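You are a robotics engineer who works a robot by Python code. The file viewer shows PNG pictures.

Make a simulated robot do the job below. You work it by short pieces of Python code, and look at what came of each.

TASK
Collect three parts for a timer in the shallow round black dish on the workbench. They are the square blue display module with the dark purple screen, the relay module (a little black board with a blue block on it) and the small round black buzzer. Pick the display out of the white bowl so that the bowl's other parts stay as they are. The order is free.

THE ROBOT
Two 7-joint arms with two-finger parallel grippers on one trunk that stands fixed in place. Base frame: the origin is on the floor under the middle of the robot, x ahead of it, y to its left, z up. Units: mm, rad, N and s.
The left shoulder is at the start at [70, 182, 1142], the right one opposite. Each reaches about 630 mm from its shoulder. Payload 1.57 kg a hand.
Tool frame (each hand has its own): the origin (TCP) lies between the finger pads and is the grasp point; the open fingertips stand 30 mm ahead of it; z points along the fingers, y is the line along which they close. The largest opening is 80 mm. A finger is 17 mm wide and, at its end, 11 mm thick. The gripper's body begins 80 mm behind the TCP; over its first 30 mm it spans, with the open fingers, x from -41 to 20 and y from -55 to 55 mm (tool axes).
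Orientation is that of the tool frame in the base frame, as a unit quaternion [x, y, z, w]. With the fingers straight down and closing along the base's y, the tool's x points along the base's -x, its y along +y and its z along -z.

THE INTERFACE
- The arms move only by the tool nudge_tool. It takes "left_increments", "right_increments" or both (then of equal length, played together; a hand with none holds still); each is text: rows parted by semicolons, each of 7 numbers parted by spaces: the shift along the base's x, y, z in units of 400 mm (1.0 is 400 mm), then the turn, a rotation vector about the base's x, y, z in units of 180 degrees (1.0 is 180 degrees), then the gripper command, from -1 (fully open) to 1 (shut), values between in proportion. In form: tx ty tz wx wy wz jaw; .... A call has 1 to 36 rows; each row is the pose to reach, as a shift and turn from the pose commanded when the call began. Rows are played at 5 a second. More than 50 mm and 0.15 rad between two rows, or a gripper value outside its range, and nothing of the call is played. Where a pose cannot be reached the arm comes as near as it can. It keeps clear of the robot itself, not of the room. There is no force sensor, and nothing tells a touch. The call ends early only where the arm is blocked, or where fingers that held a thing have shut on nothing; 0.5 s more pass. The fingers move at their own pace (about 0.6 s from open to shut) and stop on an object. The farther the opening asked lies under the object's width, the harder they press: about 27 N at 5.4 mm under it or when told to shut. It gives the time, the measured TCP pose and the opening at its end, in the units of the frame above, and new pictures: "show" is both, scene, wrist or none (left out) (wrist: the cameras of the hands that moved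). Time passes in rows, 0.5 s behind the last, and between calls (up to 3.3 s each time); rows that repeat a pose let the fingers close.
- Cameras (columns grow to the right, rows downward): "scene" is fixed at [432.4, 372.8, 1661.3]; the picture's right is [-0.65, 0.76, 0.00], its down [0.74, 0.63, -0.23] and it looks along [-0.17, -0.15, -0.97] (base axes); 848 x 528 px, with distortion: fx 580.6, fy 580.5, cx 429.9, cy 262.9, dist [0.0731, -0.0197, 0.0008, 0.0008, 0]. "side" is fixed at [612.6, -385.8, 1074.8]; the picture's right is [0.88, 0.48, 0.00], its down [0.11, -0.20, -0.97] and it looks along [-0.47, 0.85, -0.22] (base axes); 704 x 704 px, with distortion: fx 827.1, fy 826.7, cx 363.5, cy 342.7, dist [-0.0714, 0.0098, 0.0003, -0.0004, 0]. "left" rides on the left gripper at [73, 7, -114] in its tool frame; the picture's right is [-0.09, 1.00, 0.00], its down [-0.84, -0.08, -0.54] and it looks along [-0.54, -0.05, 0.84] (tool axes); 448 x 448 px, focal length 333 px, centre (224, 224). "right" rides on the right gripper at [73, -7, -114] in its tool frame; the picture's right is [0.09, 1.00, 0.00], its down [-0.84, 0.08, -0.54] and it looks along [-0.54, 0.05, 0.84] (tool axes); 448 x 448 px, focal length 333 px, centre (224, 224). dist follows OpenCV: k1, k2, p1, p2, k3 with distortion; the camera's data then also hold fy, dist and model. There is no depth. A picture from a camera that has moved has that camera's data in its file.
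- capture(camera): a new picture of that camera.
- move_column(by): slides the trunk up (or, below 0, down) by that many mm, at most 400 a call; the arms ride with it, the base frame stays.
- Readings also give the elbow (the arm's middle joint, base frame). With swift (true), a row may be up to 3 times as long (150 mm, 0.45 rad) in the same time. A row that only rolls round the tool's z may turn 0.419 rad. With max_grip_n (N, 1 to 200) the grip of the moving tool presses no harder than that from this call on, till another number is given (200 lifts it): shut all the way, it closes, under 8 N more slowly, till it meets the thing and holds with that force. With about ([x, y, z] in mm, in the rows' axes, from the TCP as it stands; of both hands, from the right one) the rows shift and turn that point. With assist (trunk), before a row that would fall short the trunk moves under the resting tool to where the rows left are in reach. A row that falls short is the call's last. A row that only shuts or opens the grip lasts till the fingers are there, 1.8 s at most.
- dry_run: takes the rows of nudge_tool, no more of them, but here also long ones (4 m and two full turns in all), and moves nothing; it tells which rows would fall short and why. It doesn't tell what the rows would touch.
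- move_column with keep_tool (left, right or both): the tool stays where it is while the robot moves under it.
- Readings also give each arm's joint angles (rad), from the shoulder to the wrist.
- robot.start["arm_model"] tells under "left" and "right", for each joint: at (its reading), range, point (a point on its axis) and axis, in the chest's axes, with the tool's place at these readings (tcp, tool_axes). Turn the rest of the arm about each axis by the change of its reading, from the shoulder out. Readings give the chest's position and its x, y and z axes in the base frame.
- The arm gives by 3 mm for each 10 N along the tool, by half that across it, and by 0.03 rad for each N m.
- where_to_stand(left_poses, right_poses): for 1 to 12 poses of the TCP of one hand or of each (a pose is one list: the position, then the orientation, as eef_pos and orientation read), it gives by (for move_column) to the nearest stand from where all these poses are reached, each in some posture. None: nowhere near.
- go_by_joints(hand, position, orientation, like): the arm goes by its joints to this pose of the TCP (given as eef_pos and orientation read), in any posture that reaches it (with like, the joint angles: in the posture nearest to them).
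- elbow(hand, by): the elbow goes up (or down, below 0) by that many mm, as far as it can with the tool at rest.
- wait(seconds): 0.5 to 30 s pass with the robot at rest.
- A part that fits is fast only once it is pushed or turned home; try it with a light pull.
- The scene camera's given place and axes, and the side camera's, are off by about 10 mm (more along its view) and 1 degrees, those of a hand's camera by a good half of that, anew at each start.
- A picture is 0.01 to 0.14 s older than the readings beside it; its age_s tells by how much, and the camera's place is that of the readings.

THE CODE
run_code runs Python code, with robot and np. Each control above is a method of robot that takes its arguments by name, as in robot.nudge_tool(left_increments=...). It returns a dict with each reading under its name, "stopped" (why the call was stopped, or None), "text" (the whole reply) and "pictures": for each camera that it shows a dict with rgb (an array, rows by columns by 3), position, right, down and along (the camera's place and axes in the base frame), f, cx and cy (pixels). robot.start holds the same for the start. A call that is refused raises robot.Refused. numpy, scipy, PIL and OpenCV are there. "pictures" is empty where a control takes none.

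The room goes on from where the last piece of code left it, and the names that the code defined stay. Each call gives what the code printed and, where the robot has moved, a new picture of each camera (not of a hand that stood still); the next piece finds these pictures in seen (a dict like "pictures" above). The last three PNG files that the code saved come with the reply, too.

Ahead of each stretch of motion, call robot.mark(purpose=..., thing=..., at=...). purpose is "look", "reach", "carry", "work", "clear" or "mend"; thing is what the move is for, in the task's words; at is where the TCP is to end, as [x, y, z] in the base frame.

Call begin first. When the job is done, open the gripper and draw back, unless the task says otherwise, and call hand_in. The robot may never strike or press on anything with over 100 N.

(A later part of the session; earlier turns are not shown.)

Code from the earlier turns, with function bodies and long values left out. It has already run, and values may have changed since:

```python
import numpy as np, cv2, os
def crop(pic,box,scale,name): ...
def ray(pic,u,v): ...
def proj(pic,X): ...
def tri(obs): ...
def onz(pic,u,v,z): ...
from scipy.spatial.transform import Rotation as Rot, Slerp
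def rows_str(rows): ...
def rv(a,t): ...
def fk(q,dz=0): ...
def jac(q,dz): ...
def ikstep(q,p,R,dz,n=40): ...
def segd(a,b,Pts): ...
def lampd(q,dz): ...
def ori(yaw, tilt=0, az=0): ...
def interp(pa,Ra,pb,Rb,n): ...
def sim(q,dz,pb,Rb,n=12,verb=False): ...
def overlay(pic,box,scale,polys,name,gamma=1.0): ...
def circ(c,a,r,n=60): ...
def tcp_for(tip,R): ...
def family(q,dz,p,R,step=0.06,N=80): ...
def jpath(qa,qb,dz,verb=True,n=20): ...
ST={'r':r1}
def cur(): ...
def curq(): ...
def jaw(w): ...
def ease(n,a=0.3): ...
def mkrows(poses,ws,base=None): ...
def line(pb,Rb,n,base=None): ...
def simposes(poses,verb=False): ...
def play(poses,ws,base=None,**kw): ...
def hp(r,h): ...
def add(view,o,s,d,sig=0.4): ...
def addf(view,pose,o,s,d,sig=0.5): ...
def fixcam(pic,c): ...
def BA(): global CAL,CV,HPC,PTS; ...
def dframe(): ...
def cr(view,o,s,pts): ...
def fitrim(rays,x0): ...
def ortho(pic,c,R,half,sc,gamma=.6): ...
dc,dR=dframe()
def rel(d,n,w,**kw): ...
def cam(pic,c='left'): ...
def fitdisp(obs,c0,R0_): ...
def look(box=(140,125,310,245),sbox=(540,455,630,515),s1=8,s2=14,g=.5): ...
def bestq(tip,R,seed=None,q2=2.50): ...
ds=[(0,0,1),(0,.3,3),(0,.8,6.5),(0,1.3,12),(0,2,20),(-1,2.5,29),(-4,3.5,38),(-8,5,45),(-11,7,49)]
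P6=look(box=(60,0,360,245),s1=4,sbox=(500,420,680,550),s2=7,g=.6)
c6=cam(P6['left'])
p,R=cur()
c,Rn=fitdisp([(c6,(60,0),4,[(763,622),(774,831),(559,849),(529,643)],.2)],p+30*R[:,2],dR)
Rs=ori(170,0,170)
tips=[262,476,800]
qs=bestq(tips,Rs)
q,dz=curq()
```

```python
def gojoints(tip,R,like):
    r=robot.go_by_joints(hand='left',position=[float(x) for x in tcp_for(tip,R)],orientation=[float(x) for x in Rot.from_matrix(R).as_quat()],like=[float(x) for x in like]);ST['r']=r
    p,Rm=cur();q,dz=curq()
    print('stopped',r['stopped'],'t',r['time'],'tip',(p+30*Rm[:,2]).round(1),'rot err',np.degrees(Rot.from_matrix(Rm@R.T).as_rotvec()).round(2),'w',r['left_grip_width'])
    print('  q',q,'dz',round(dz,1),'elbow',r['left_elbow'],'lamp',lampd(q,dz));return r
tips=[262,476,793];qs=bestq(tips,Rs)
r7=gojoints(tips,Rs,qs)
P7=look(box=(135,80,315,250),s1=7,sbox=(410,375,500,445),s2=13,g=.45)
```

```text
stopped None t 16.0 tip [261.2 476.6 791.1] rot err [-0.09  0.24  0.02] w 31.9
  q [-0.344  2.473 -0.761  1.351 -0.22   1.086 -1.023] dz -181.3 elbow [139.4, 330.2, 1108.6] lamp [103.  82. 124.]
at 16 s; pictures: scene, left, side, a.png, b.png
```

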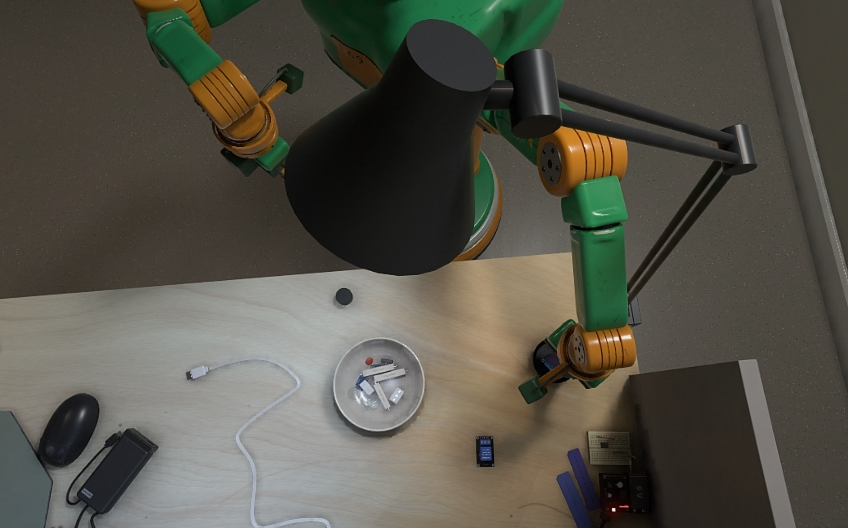

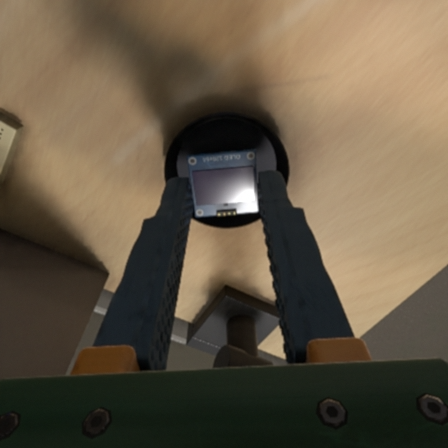

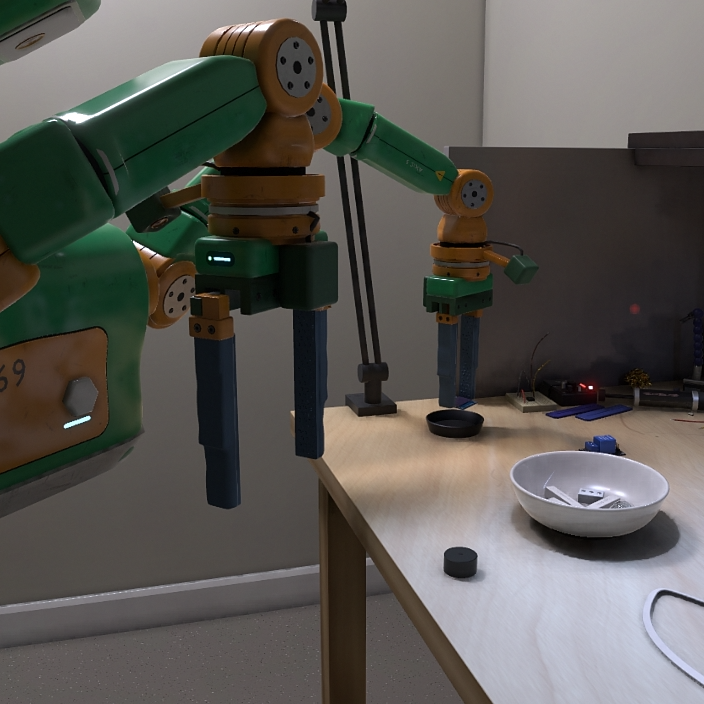

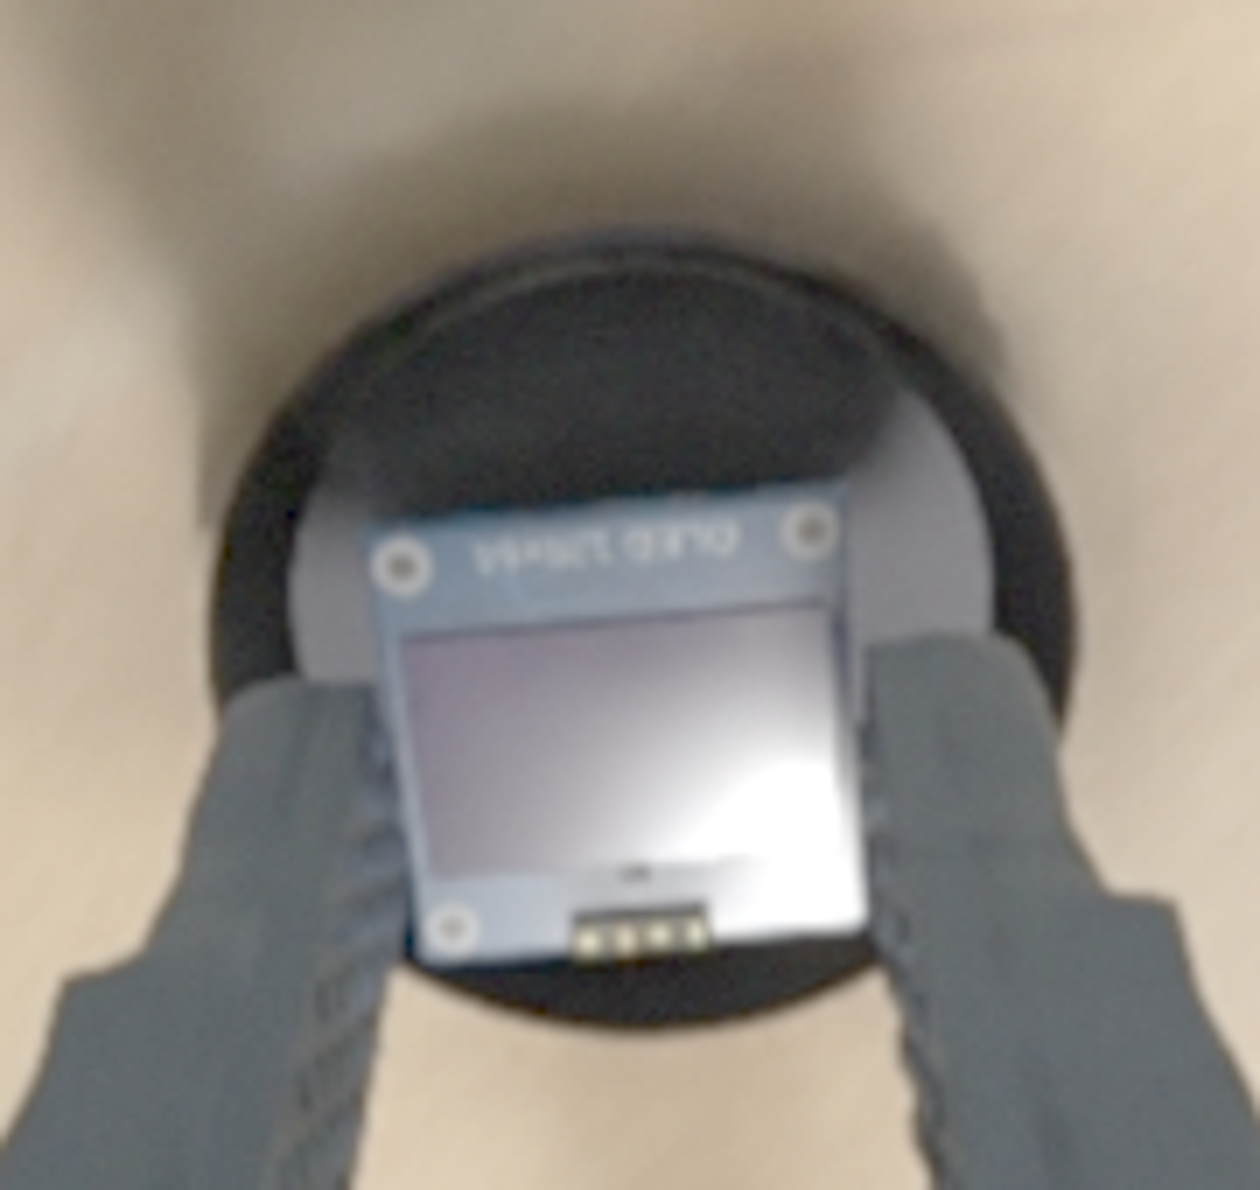

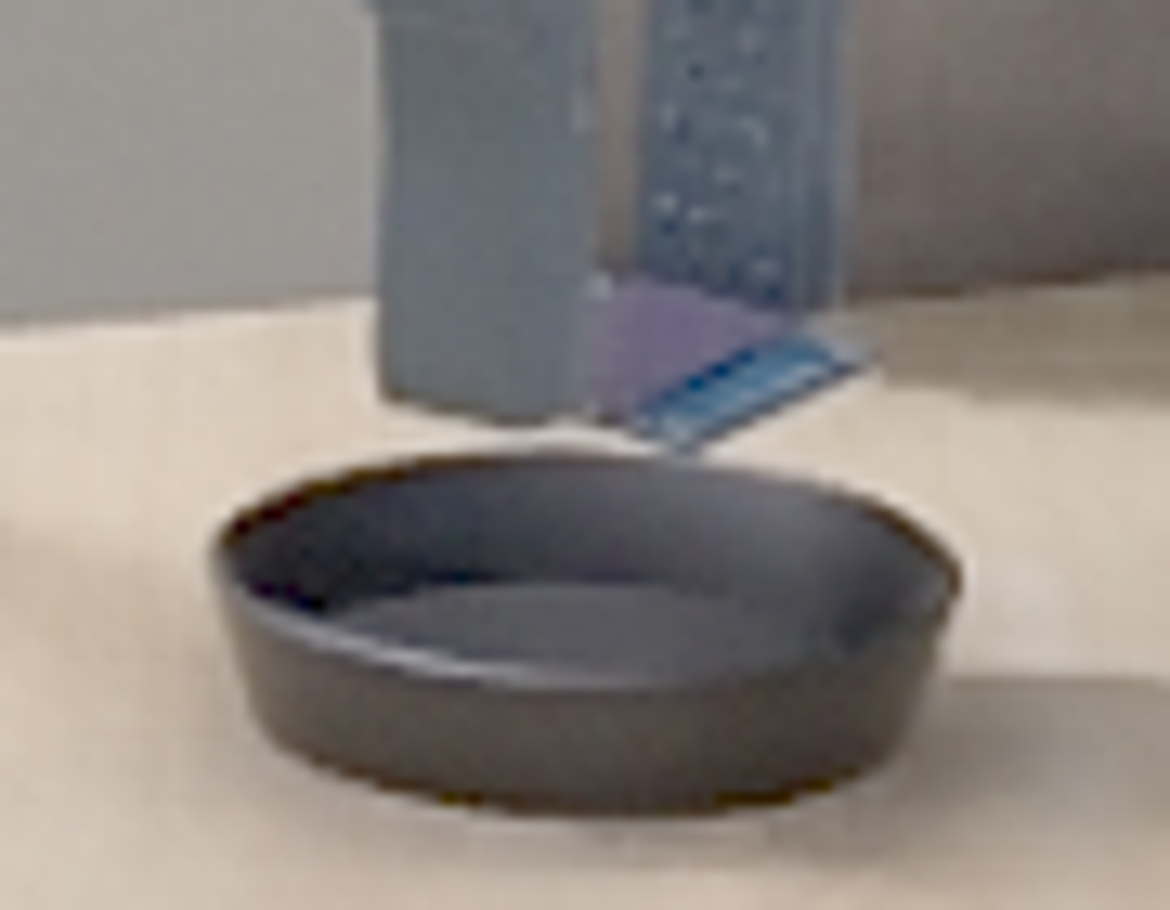

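```python
CV['L7']=cam(P7['left'])
l7=cr('L7',(135,80),7,[(210,630),(235,500),(1078,630),(1050,500),(640,1035),(500,1010),(800,1002)])
d7=cr('D',(410,375),13,[(207,555),(965,578),(560,448),(350,475),(800,478)])
s7=cr('S',(460,325),6,[(438,212),(706,212),(572,77),(572,348)])
DISH=fitrim(l7+d7+s7,[262,477,773,33])
fl=cr('L7',(135,80),7,[(290,590),(305,500),(995,580),(975,480),(930,405),(298,670)])+cr('D',(410,375),13,[(560,580),(420,590),(335,613),(700,592)])+cr('S',(460,325),6,[(451,214),(675,214),(563,101),(563,329)])
FL=fitrim(fl,[262,477,762,28])
bt=cr('D',(410,375),13,[(600,818),(400,790),(800,795),(290,750),(890,755)])
for z in (758,759,760,761):print(z,[round(np.linalg.norm((o+d*(z-o[2])/d[2])[:2]-DISH[:2]),1) for o,d in bt])
p,R=cur()
print((proj(CV['D'],[p+R@[18.5,16,29.5],p+R@[18.5,-16,29.5]])+.5-[410,375])*13)
```

```text
[261.3 475.4 774.5  33.2] [-0.8 -0.9 -0.1 -0.6  0.  -0.4 -0.3  0.4  0.8  0.4 -0.4  0.3  0.1  0.6
  0.3  0.8]
[261.  475.3 763.6  28.2] [-0.4 -0.5  0.1 -0.1 -0.4 -0.2  0.1 -0.  -0.3  0.2  0.1  0.3  0.1  0.9]
758 [np.float64(21.7), np.float64(22.4), np.float64(23.9), np.float64(26.4), np.float64(27.9)]
759 [np.float64(24.6), np.float64(24.5), np.float64(25.6), np.float64(27.2), np.float64(28.2)]
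760 [np.float64(27.5), np.float64(26.8), np.float64(27.5), np.float64(28.2), np.float64(28.7)]
761 [np.float64(30.4), np.float64(29.2), np.float64(29.5), np.float64(29.6), np.float64(29.5)]
[[673.86941209 457.65168827]
 [863.55132354 375.06069512]]
at 16 s; pictures: none, as the robot has not moved
```

```python
DISHC=np.array([261.2,475.4]);u170=np.array([np.cos(np.radians(170)),np.sin(np.radians(170))])
tip=np.r_[DISHC-1.7*u170,766.8]
r8=play(line(tcp_for(tip,Rs),Rs,6),[0]*6)
P8=look(box=(135,110,315,270),s1=7,sbox=(410,375,500,445),s2=13,g=.45)
```

```text
stopped None pos [263.  474.1 798.9] err [ 0.1 -1.   2.1] rot err [-0.02 -0.23 -0.33] tip [263.1 474.1 768.9] w 31.9
  q [-0.307  2.375 -0.693  1.393 -0.375  1.018 -0.922] dz -180.4 elbow [134.0, 344.4, 1097.5] lamp [ 92.  71. 124.]
at 18 s; pictures: scene, left, side, a.png, b.png
```

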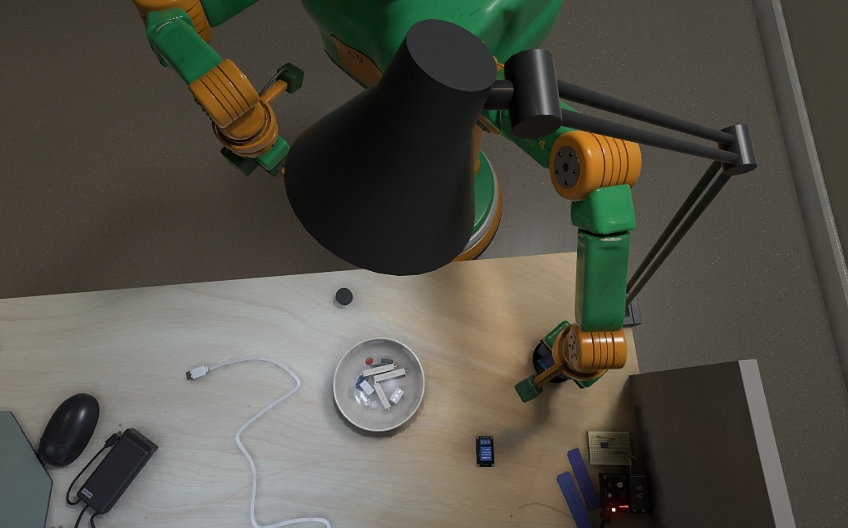

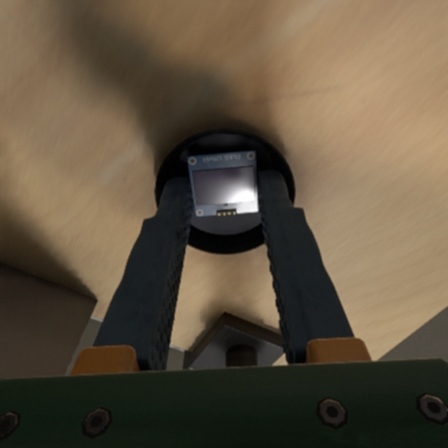

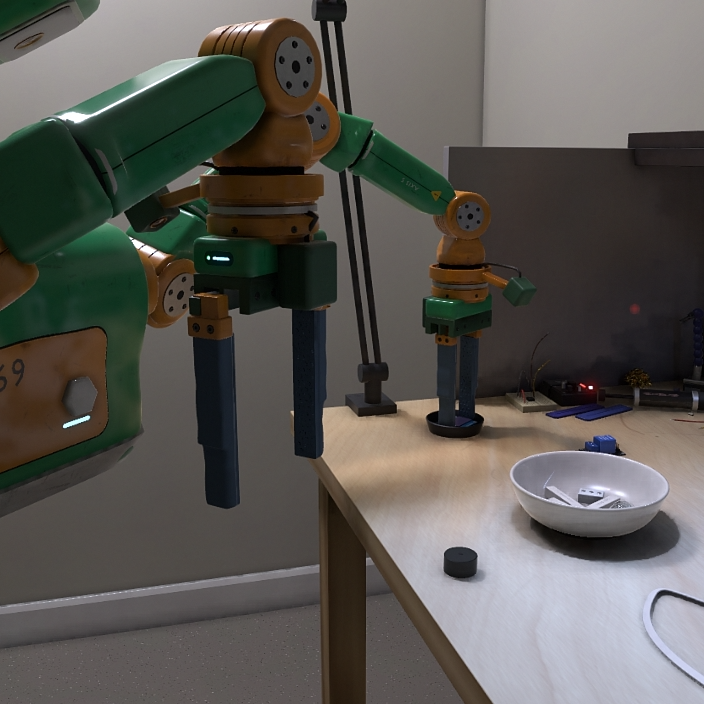

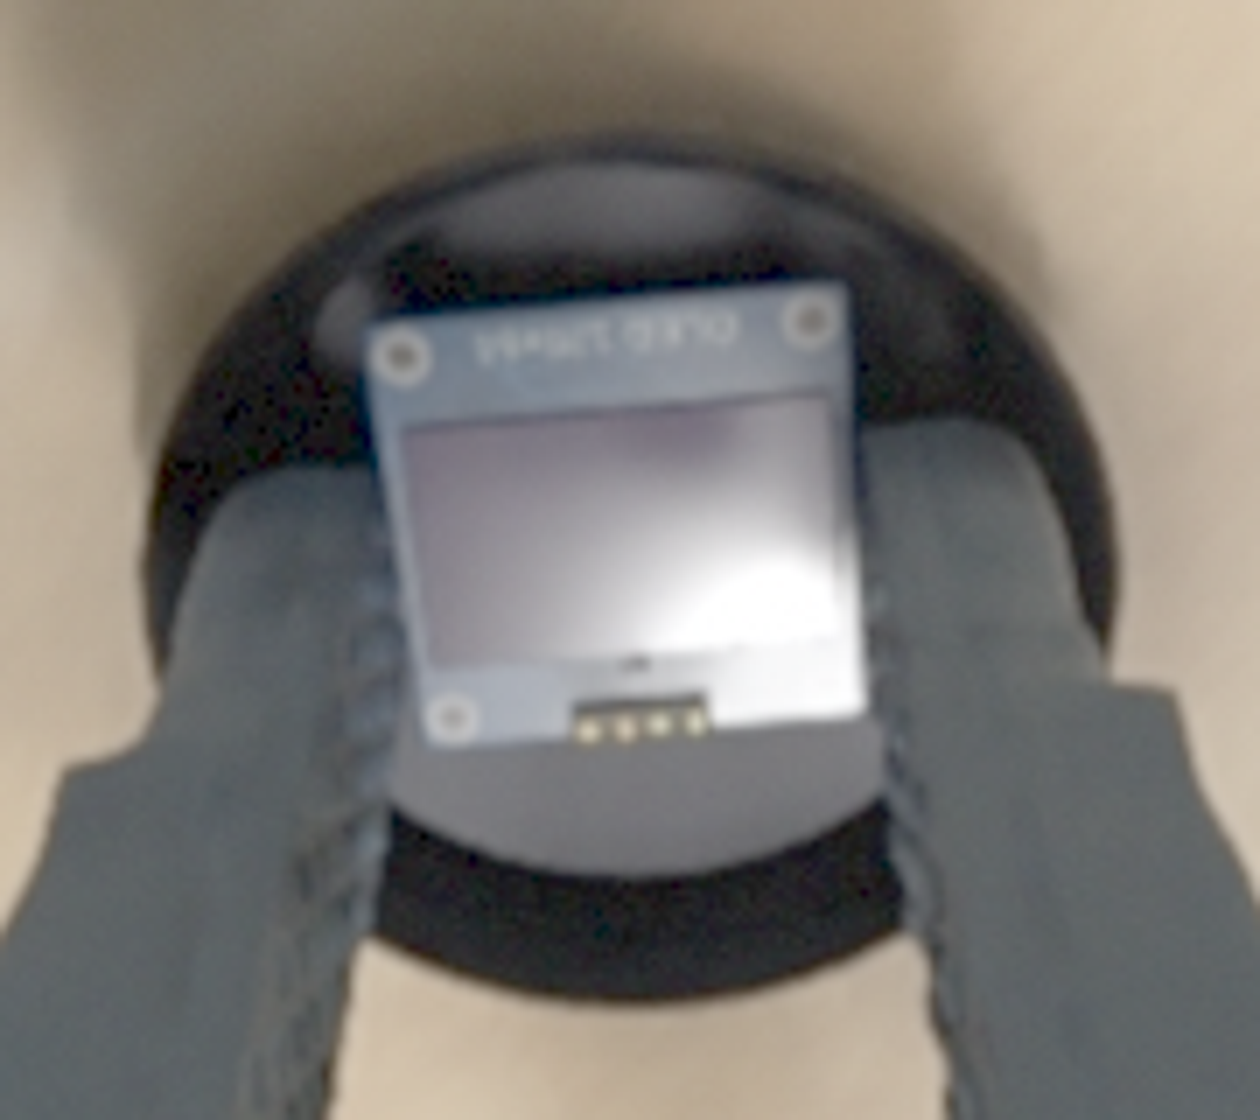

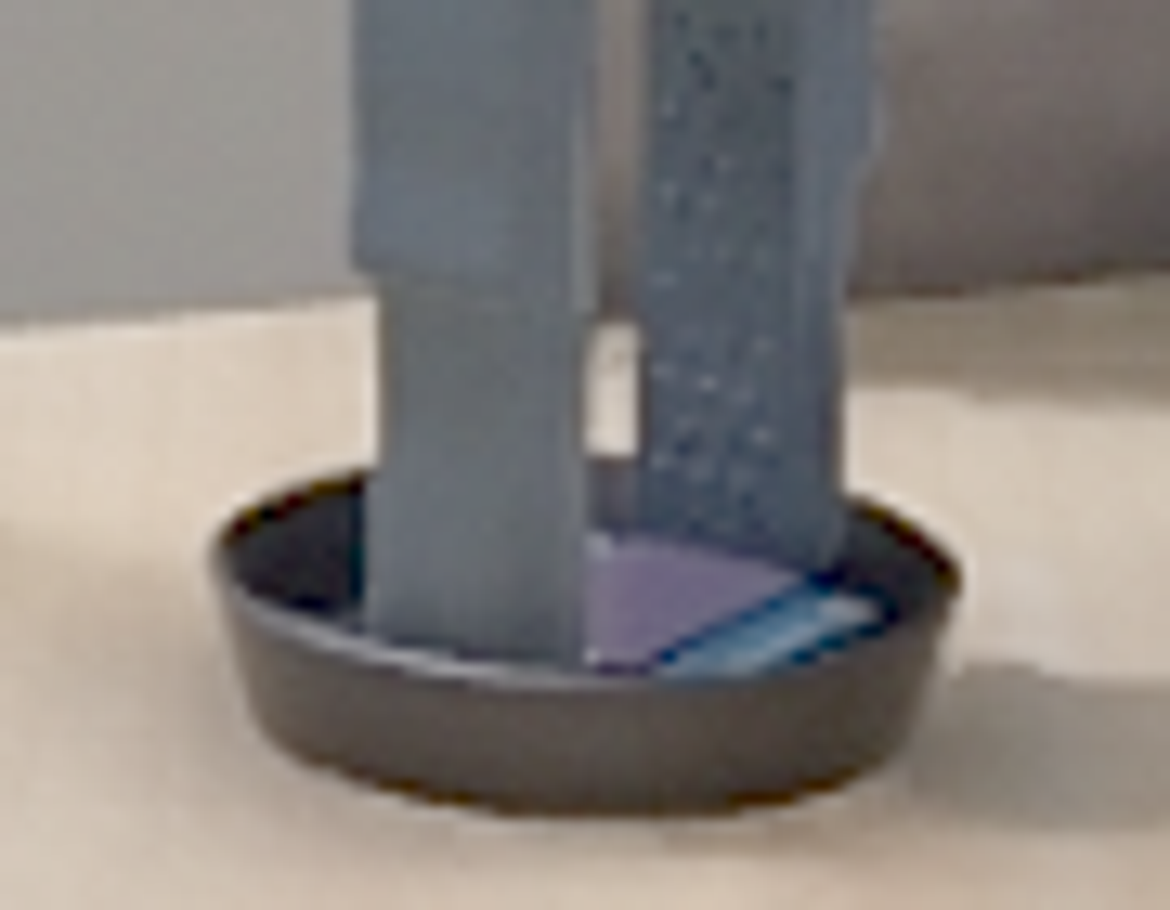

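```python
robot.mark(purpose='clear',thing='display module',at=[268,474,823])
p,R=cur()
ds=[(0,.6,-2),(0,.6,-2),(0,.6,2),(0,.6,10),(2,.6,19),(5,.6,24)]
r9=play([(p+np.array(d),R) for d in ds],[0,35.5,35.5,35.5,35.5,35.5])
P9=look(box=(135,90,315,260),s1=7,sbox=(410,375,500,445),s2=13,g=.45)
for k in ('b1','b2','b3','b4','e1','e2','e4','buz'):print(k,PTS[k].round(1))
```

```text
stopped None pos [268.1 474.1 822.5] err [ 0.1 -0.6 -0.4] rot err [0. 0. 0.] tip [268.2 474.1 792.5] w 33.3
  q [-0.264  2.381 -0.648  1.337 -0.424  1.122 -0.883] dz -179.3 elbow [127.2, 342.1, 1102.4] lamp [ 93.  70. 130.]
b1 [431.6 466.6 777.6]
b2 [421.6 479.2 777.2]
b3 [435.7 492.3 777.5]
b4 [445.7 479.7 777.3]
e1 [424.9 457.6 762.7]
e2 [411.5 473.6 762. ]
e4 [453.4 482.4 762.9]
buz [394.4 164.  773.4]
at 19 s; pictures: scene, left, side, a.png, b.png
```

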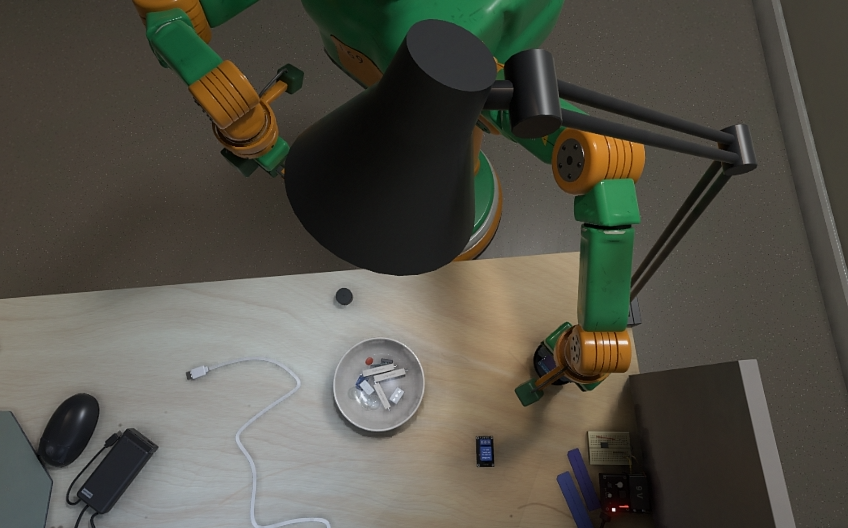

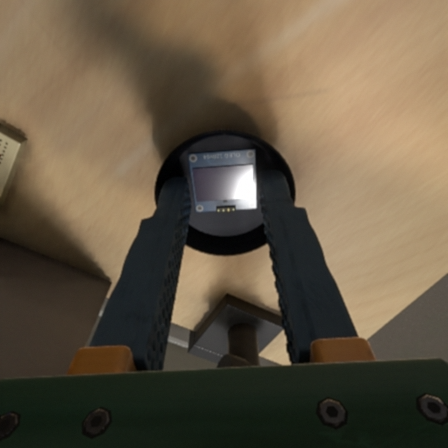

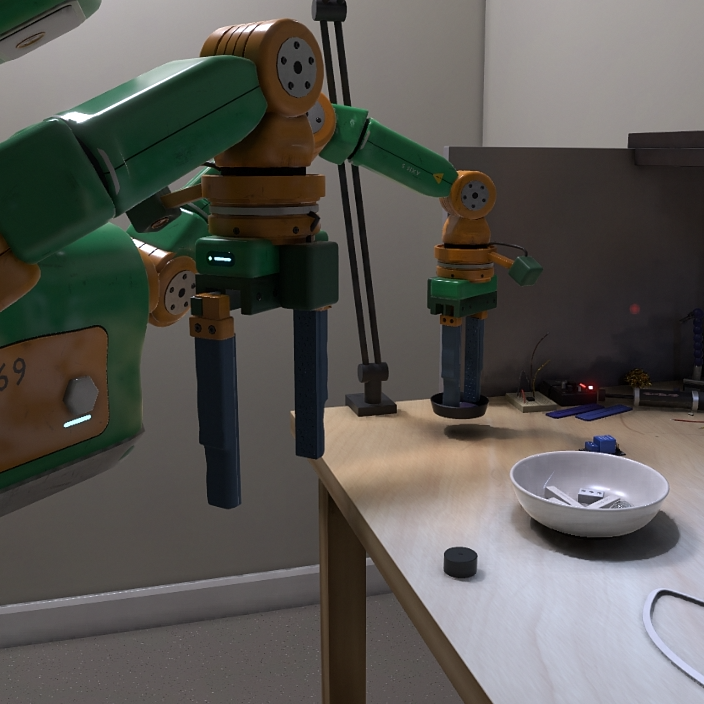

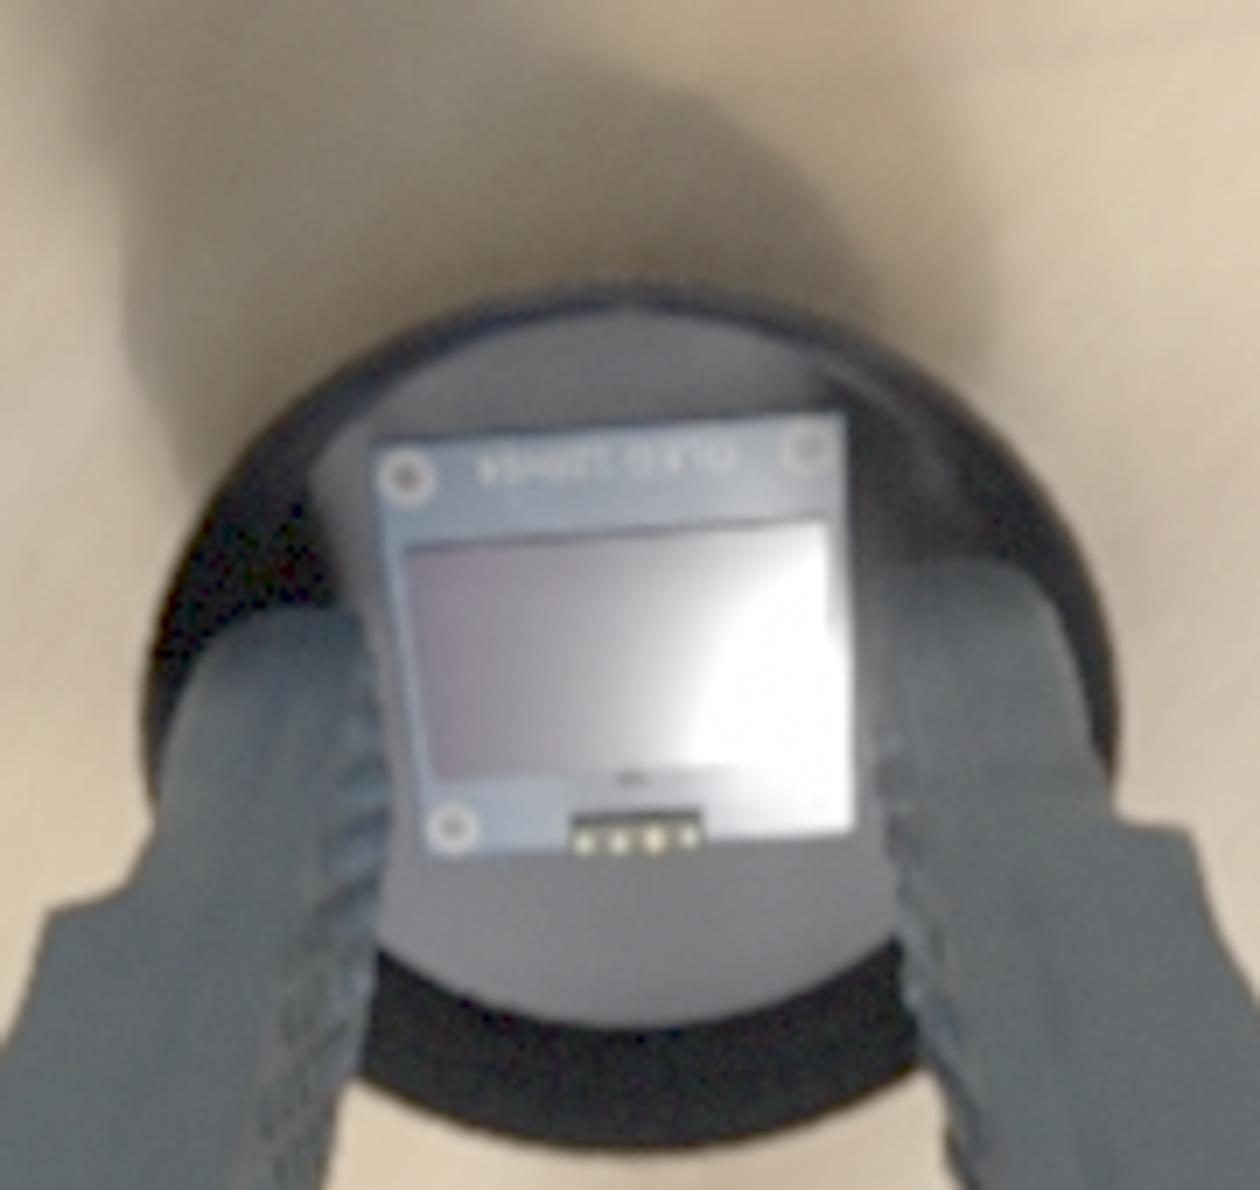

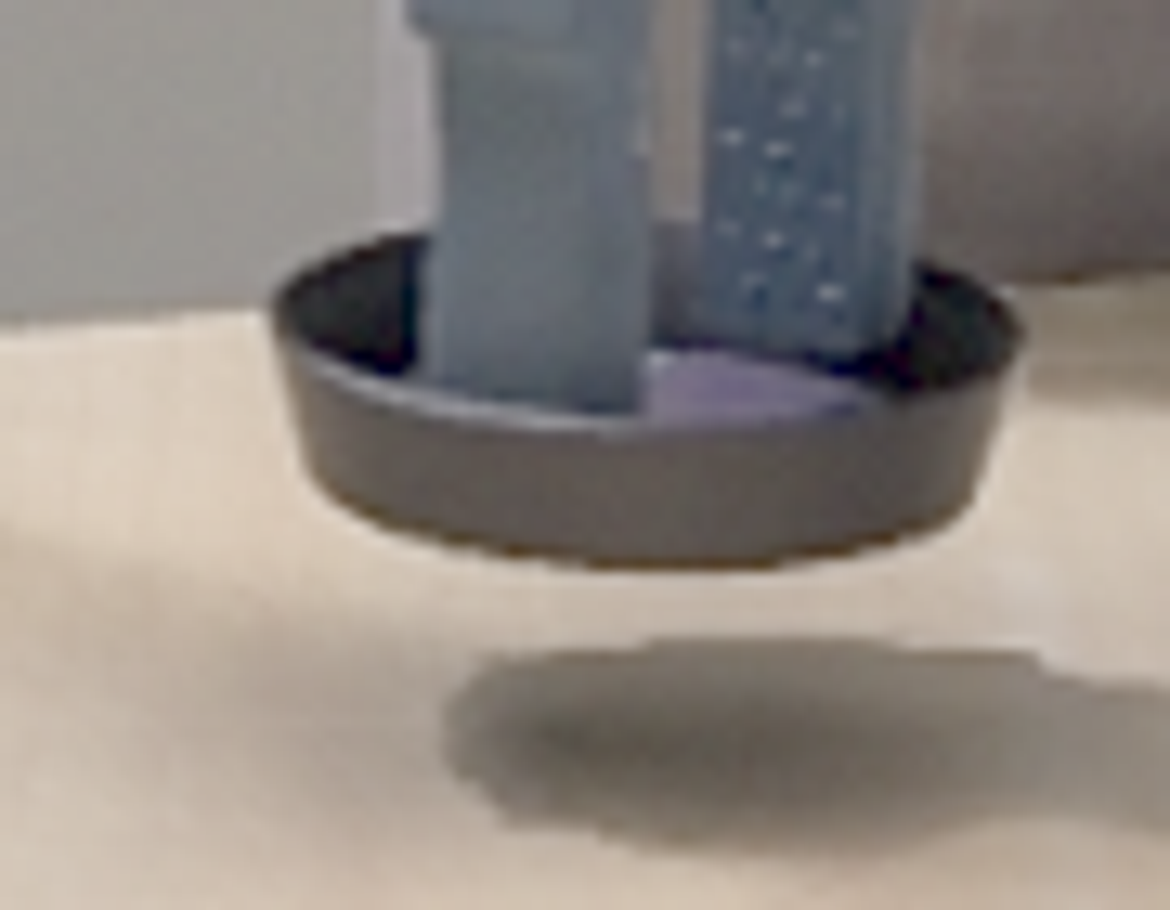

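```python
CV['L9']=cam(P9['left']);p,R=cur()
c,Rn=fitdisp([(CV['L9'],(135,90),7,[(807,450),(823,805),(454,828),(407,478)],.2)],p+30*R[:,2],R@np.array([[0,-1,0],[-1,0,0],[0,0,-1.]]))
print('display in tool',(R.T@(c-p)).round(1),(R.T@Rn).round(3))
l9=cr('L9',(135,90),7,[(140,720),(165,600),(1122,710),(1095,590),(640,1158),(450,1125),(850,1108)])
d9=cr('D',(410,375),13,[(270,318),(1030,338),(380,237),(930,262)])
D9=fitrim(l9+d9,[266,475,797,33]);print(D9-DISH)
for z in (780,781,782,783,784):print(z,[round(np.linalg.norm((o+d*(z-o[2])/d[2])[:2]-D9[:2]),1) for o,d in cr('D',(410,375),13,[(680,575),(450,548),(860,555)])])
```

```text
res [ 0.3 -0.2 -0.4  0.2  0.4 -0.1 -0.2  0.1]
display in tool [ 2.9  0.3 31.9] [[ 0.002 -1.     0.016]
 [-1.    -0.003 -0.022]
 [ 0.022 -0.016 -1.   ]]
[266.5 474.1 798.8  33.3] [-0.3 -0.8  0.  -0.5  0.5  0.3  0.3 -0.3  1.1 -0.3 -0.2]
[ 5.26458581 -1.27872765 24.24988127  0.08863879]
780 [np.float64(16.9), np.float64(19.5), np.float64(21.8)]
781 [np.float64(19.9), np.float64(21.4), np.float64(23.1)]
782 [np.float64(23.0), np.float64(23.6), np.float64(24.8)]
783 [np.float64(26.0), np.float64(25.9), np.float64(26.8)]
784 [np.float64(29.1), np.float64(28.4), np.float64(29.0)]
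at 19 s; pictures: none, as the robot has not moved
```

```python
robot.mark(purpose='mend',thing='black dish',at=[263,475,799])
p,R=cur()
poses=line(p+[-5,1,-23.2],R,5)
r10=play(poses+[poses[-1]]*2,[35.5]*6+[30.2])
P10=look(box=(135,90,315,260),s1=7,sbox=(410,375,500,445),s2=13,g=.45)
```

```text
stopped None pos [261.6 474.7 799.2] err [-1.5 -0.4 -0.1] rot err [-0.22  0.13  0.23] tip [261.6 474.6 769.2] w 30.4
  q [-0.274  2.339 -0.665  1.382 -0.447  1.042 -0.88 ] dz -179.3 elbow [122.9, 347.0, 1096.3] lamp [ 89.  65. 124.]
at 22 s; pictures: scene, left, side, a.png, b.png
```

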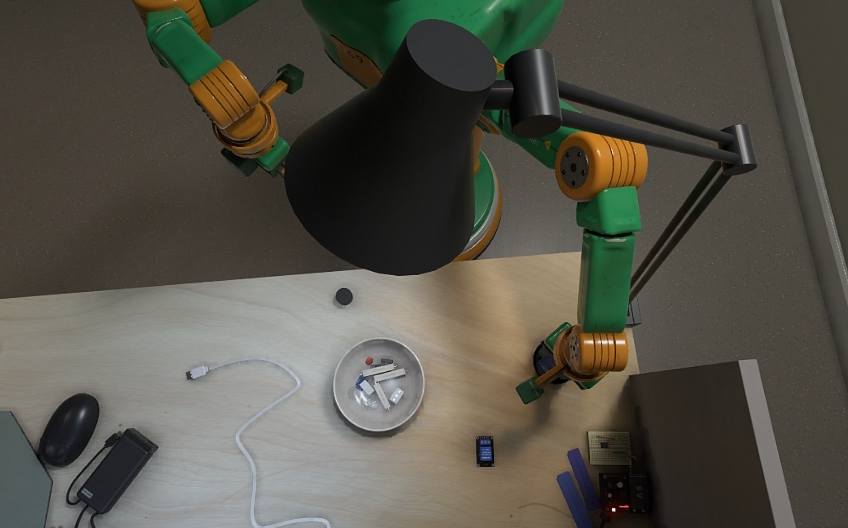

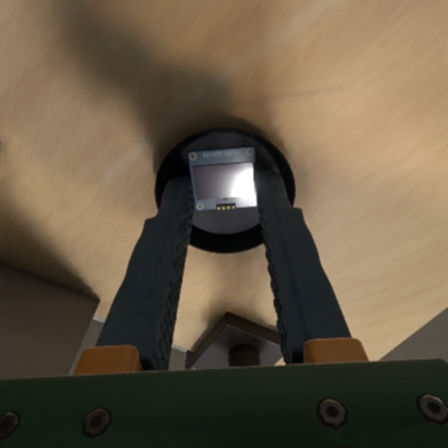

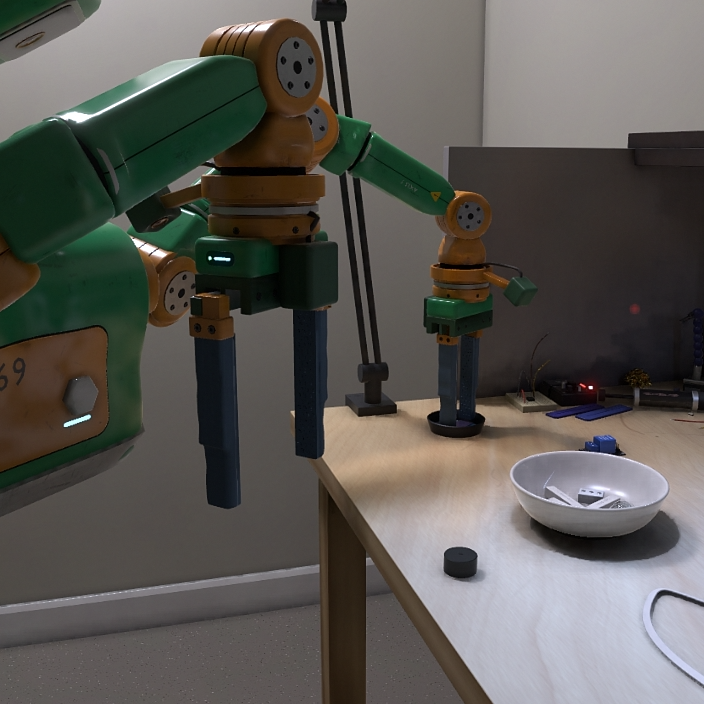

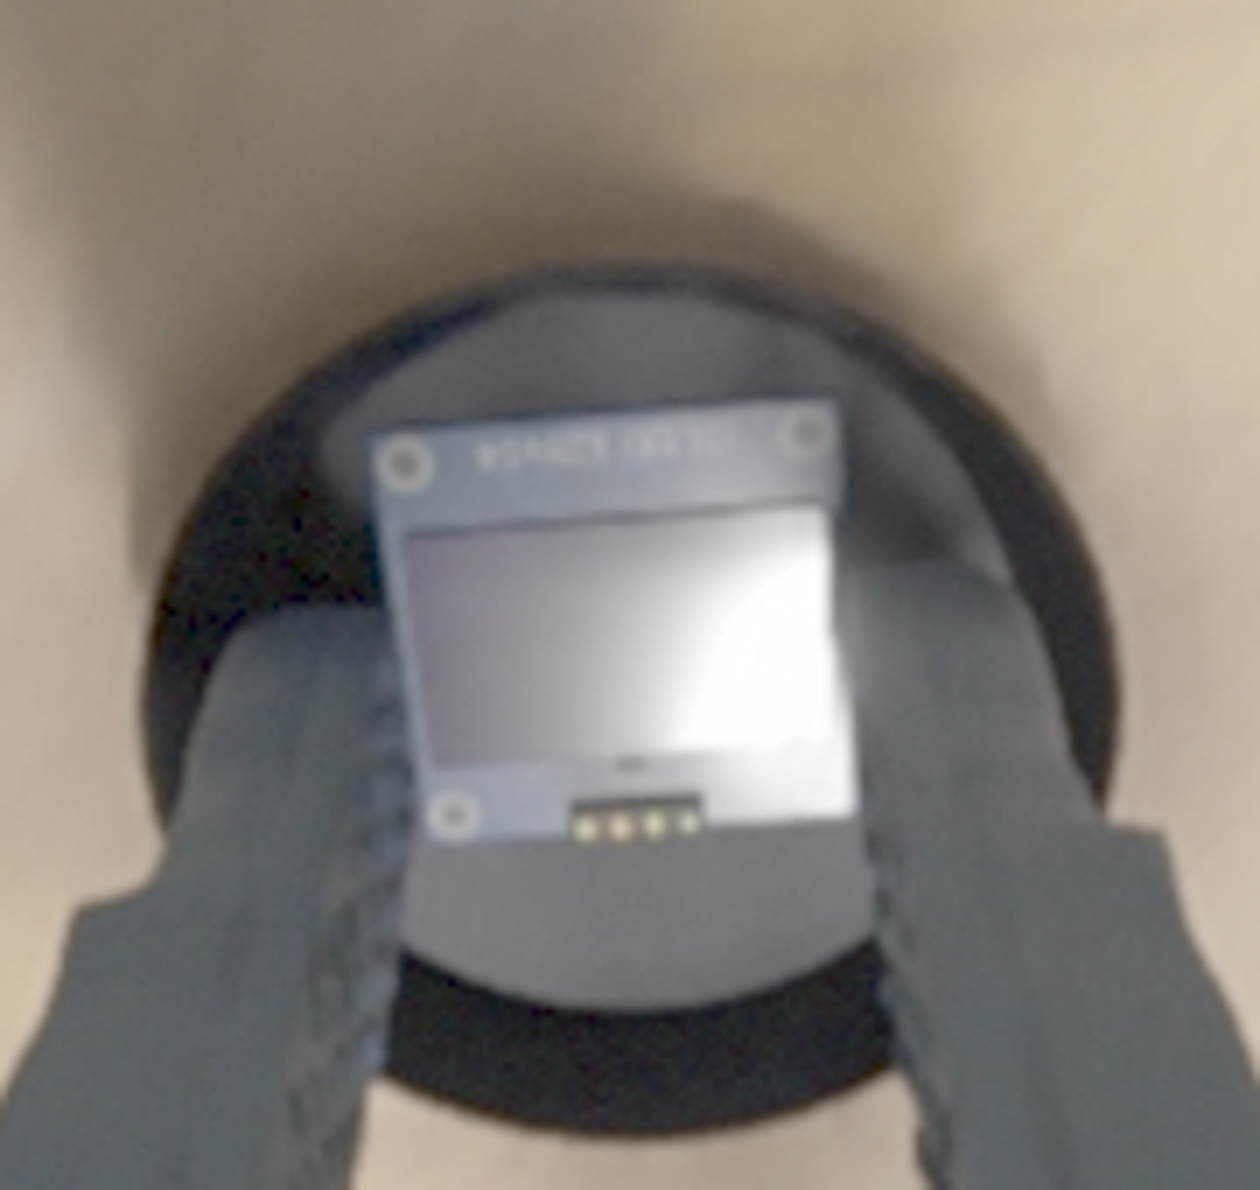

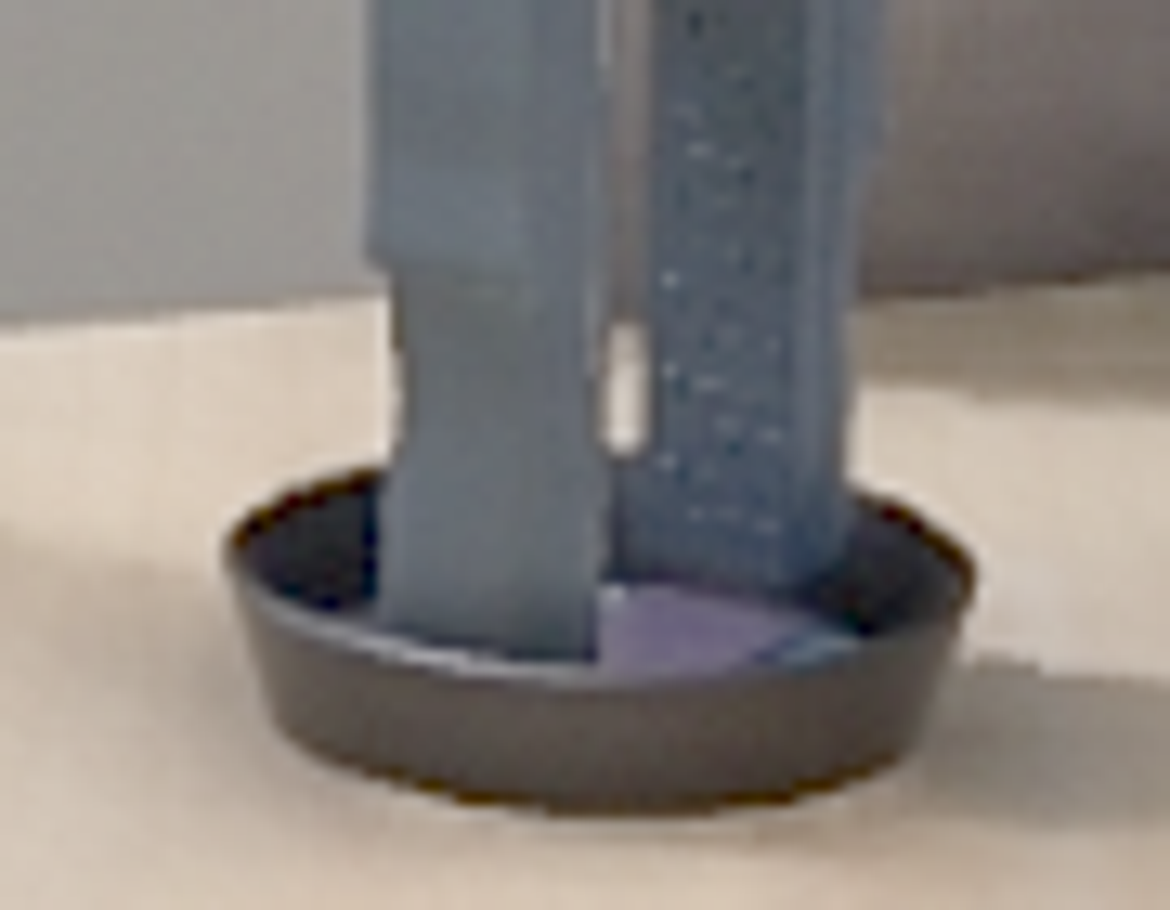

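```python
robot.mark(purpose='clear',thing='display module',at=[263,475,825])
p,R=cur()
r11=play(line(p+[1,0,25],R,4),[30.2]*4)
P11=look(box=(135,80,315,250),s1=7,sbox=(410,375,500,445),s2=13,g=.45)
bc=np.mean([PTS[k] for k in('b1','b2','b3','b4')],0)
ax=(PTS['b4']+PTS['b3']-PTS['b1']-PTS['b2'])[:2];ax2=(PTS['e4']-PTS['e1'])[:2]
print(bc,np.degrees(np.arctan2(ax[1],ax[0])),np.degrees(np.arctan2(ax2[1],ax2[0])),(PTS['e2']+PTS['e4'])/2)
Rl=ori(41.2,19,41.2)
tipr=np.r_[bc[:2],769.5]
prer=tipr-24*Rl[:,2]
poses=line(tcp_for(prer,Rl),Rl,21)
simposes(poses+[(tcp_for(tipr,Rl),Rl)],True)
```

```text
stopped None pos [263.3 476.  825.5] err [0.7 1.3 1.3] rot err [ 0.   -0.   -0.11] tip [263.3 475.9 795.5] w 30.4
  q [-0.236  2.377 -0.661  1.344 -0.438  1.129 -0.887] dz -179.3 elbow [122.7, 342.2, 1103.3] lamp [ 94.  66. 126.]
[433.6593352  479.44101911 777.40135845] 42.86197519884197 41.0480272601873 [432.41291226 478.02385519 762.46692591]
[264. 476. 825.] [-0.24  2.38 -0.65  1.34 -0.44  1.13 -0.9 ] 0.0 [ 93.  67. 127.]
[268. 476. 825.] [-0.25  2.37 -0.63  1.34 -0.46  1.13 -0.93] 0.0 [ 93.  69. 130.]
[274. 475. 825.] [-0.27  2.37 -0.6   1.33 -0.48  1.13 -0.98] 0.0 [ 92.  72. 136.]
[281. 475. 825.] [-0.3   2.37 -0.56  1.32 -0.51  1.13 -1.04] 0.0 [ 91.  77. 144.]
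[290. 475. 825.] [-0.32  2.37 -0.51  1.32 -0.55  1.12 -1.12] 0.0 [ 91.  82. 152.]
[299. 474. 824.] [-0.35  2.37 -0.46  1.31 -0.58  1.11 -1.21] 0.0 [ 91.  88. 162.]
[308. 474. 824.] [-0.38  2.36 -0.41  1.3  -0.62  1.1  -1.3 ] 0.0 [ 91.  93. 171.]
[318. 473. 824.] [-0.4   2.36 -0.36  1.29 -0.66  1.09 -1.39] 0.0 [ 92.  98. 179.]
[328. 473. 823.] [-0.43  2.36 -0.32  1.28 -0.69  1.08 -1.49] 0.0 [ 92. 103. 187.]
[337. 472. 823.] [-0.45  2.36 -0.27  1.27 -0.72  1.07 -1.59] 0.0 [ 93. 107. 195.]
[347. 472. 823.] [-0.48  2.35 -0.23  1.26 -0.76  1.06 -1.69] 0.0 [ 94. 111. 203.]
[356. 471. 823.] [-0.5   2.34 -0.19  1.25 -0.79  1.05 -1.8 ] 0.0 [ 95. 115. 210.]
[366. 471. 822.] [-0.53  2.34 -0.14  1.24 -0.81  1.03 -1.91] 0.0 [ 95. 118. 218.]
[375. 470. 822.] [-0.55  2.33 -0.1   1.22 -0.84  1.02 -2.03] 0.0 [ 96. 121. 222.]
[385. 470. 822.] [-0.58  2.32 -0.06  1.2  -0.86  1.01 -2.15] 0.0 [ 97. 123. 222.]
[394. 469. 821.] [-0.61  2.31 -0.01  1.17 -0.88  1.01 -2.28] 0.0 [ 98. 126. 219.]
[403. 469. 821.] [-0.65  2.3   0.03  1.14 -0.89  1.   -2.4 ] 0.0 [ 99. 128. 216.]
[410. 468. 821.] [-0.68  2.29  0.07  1.11 -0.9   1.   -2.51] 0.0 [100. 130. 214.]
[416. 468. 821.] [-0.7   2.29  0.11  1.08 -0.9   1.   -2.59] 0.0 [102. 132. 212.]
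[419. 468. 821.] [-0.72  2.28  0.13  1.07 -0.9   1.   -2.65] 0.0 [102. 133. 211.]
[420. 468. 821.] [-0.72  2.28  0.13  1.06 -0.9   1.   -2.67] 0.0 [103. 133. 211.]
[426. 473. 798.] [-0.84  2.27  0.18  1.   -0.87  0.95 -2.7 ] 0.0 [108. 140. 215.]
end [-0.84  2.27  0.18  1.   -0.87  0.95 -2.7 ] 0.0 lamp [ 91.  67. 127.]
at 23 s; pictures: scene, left, side, a.png, b.png
```

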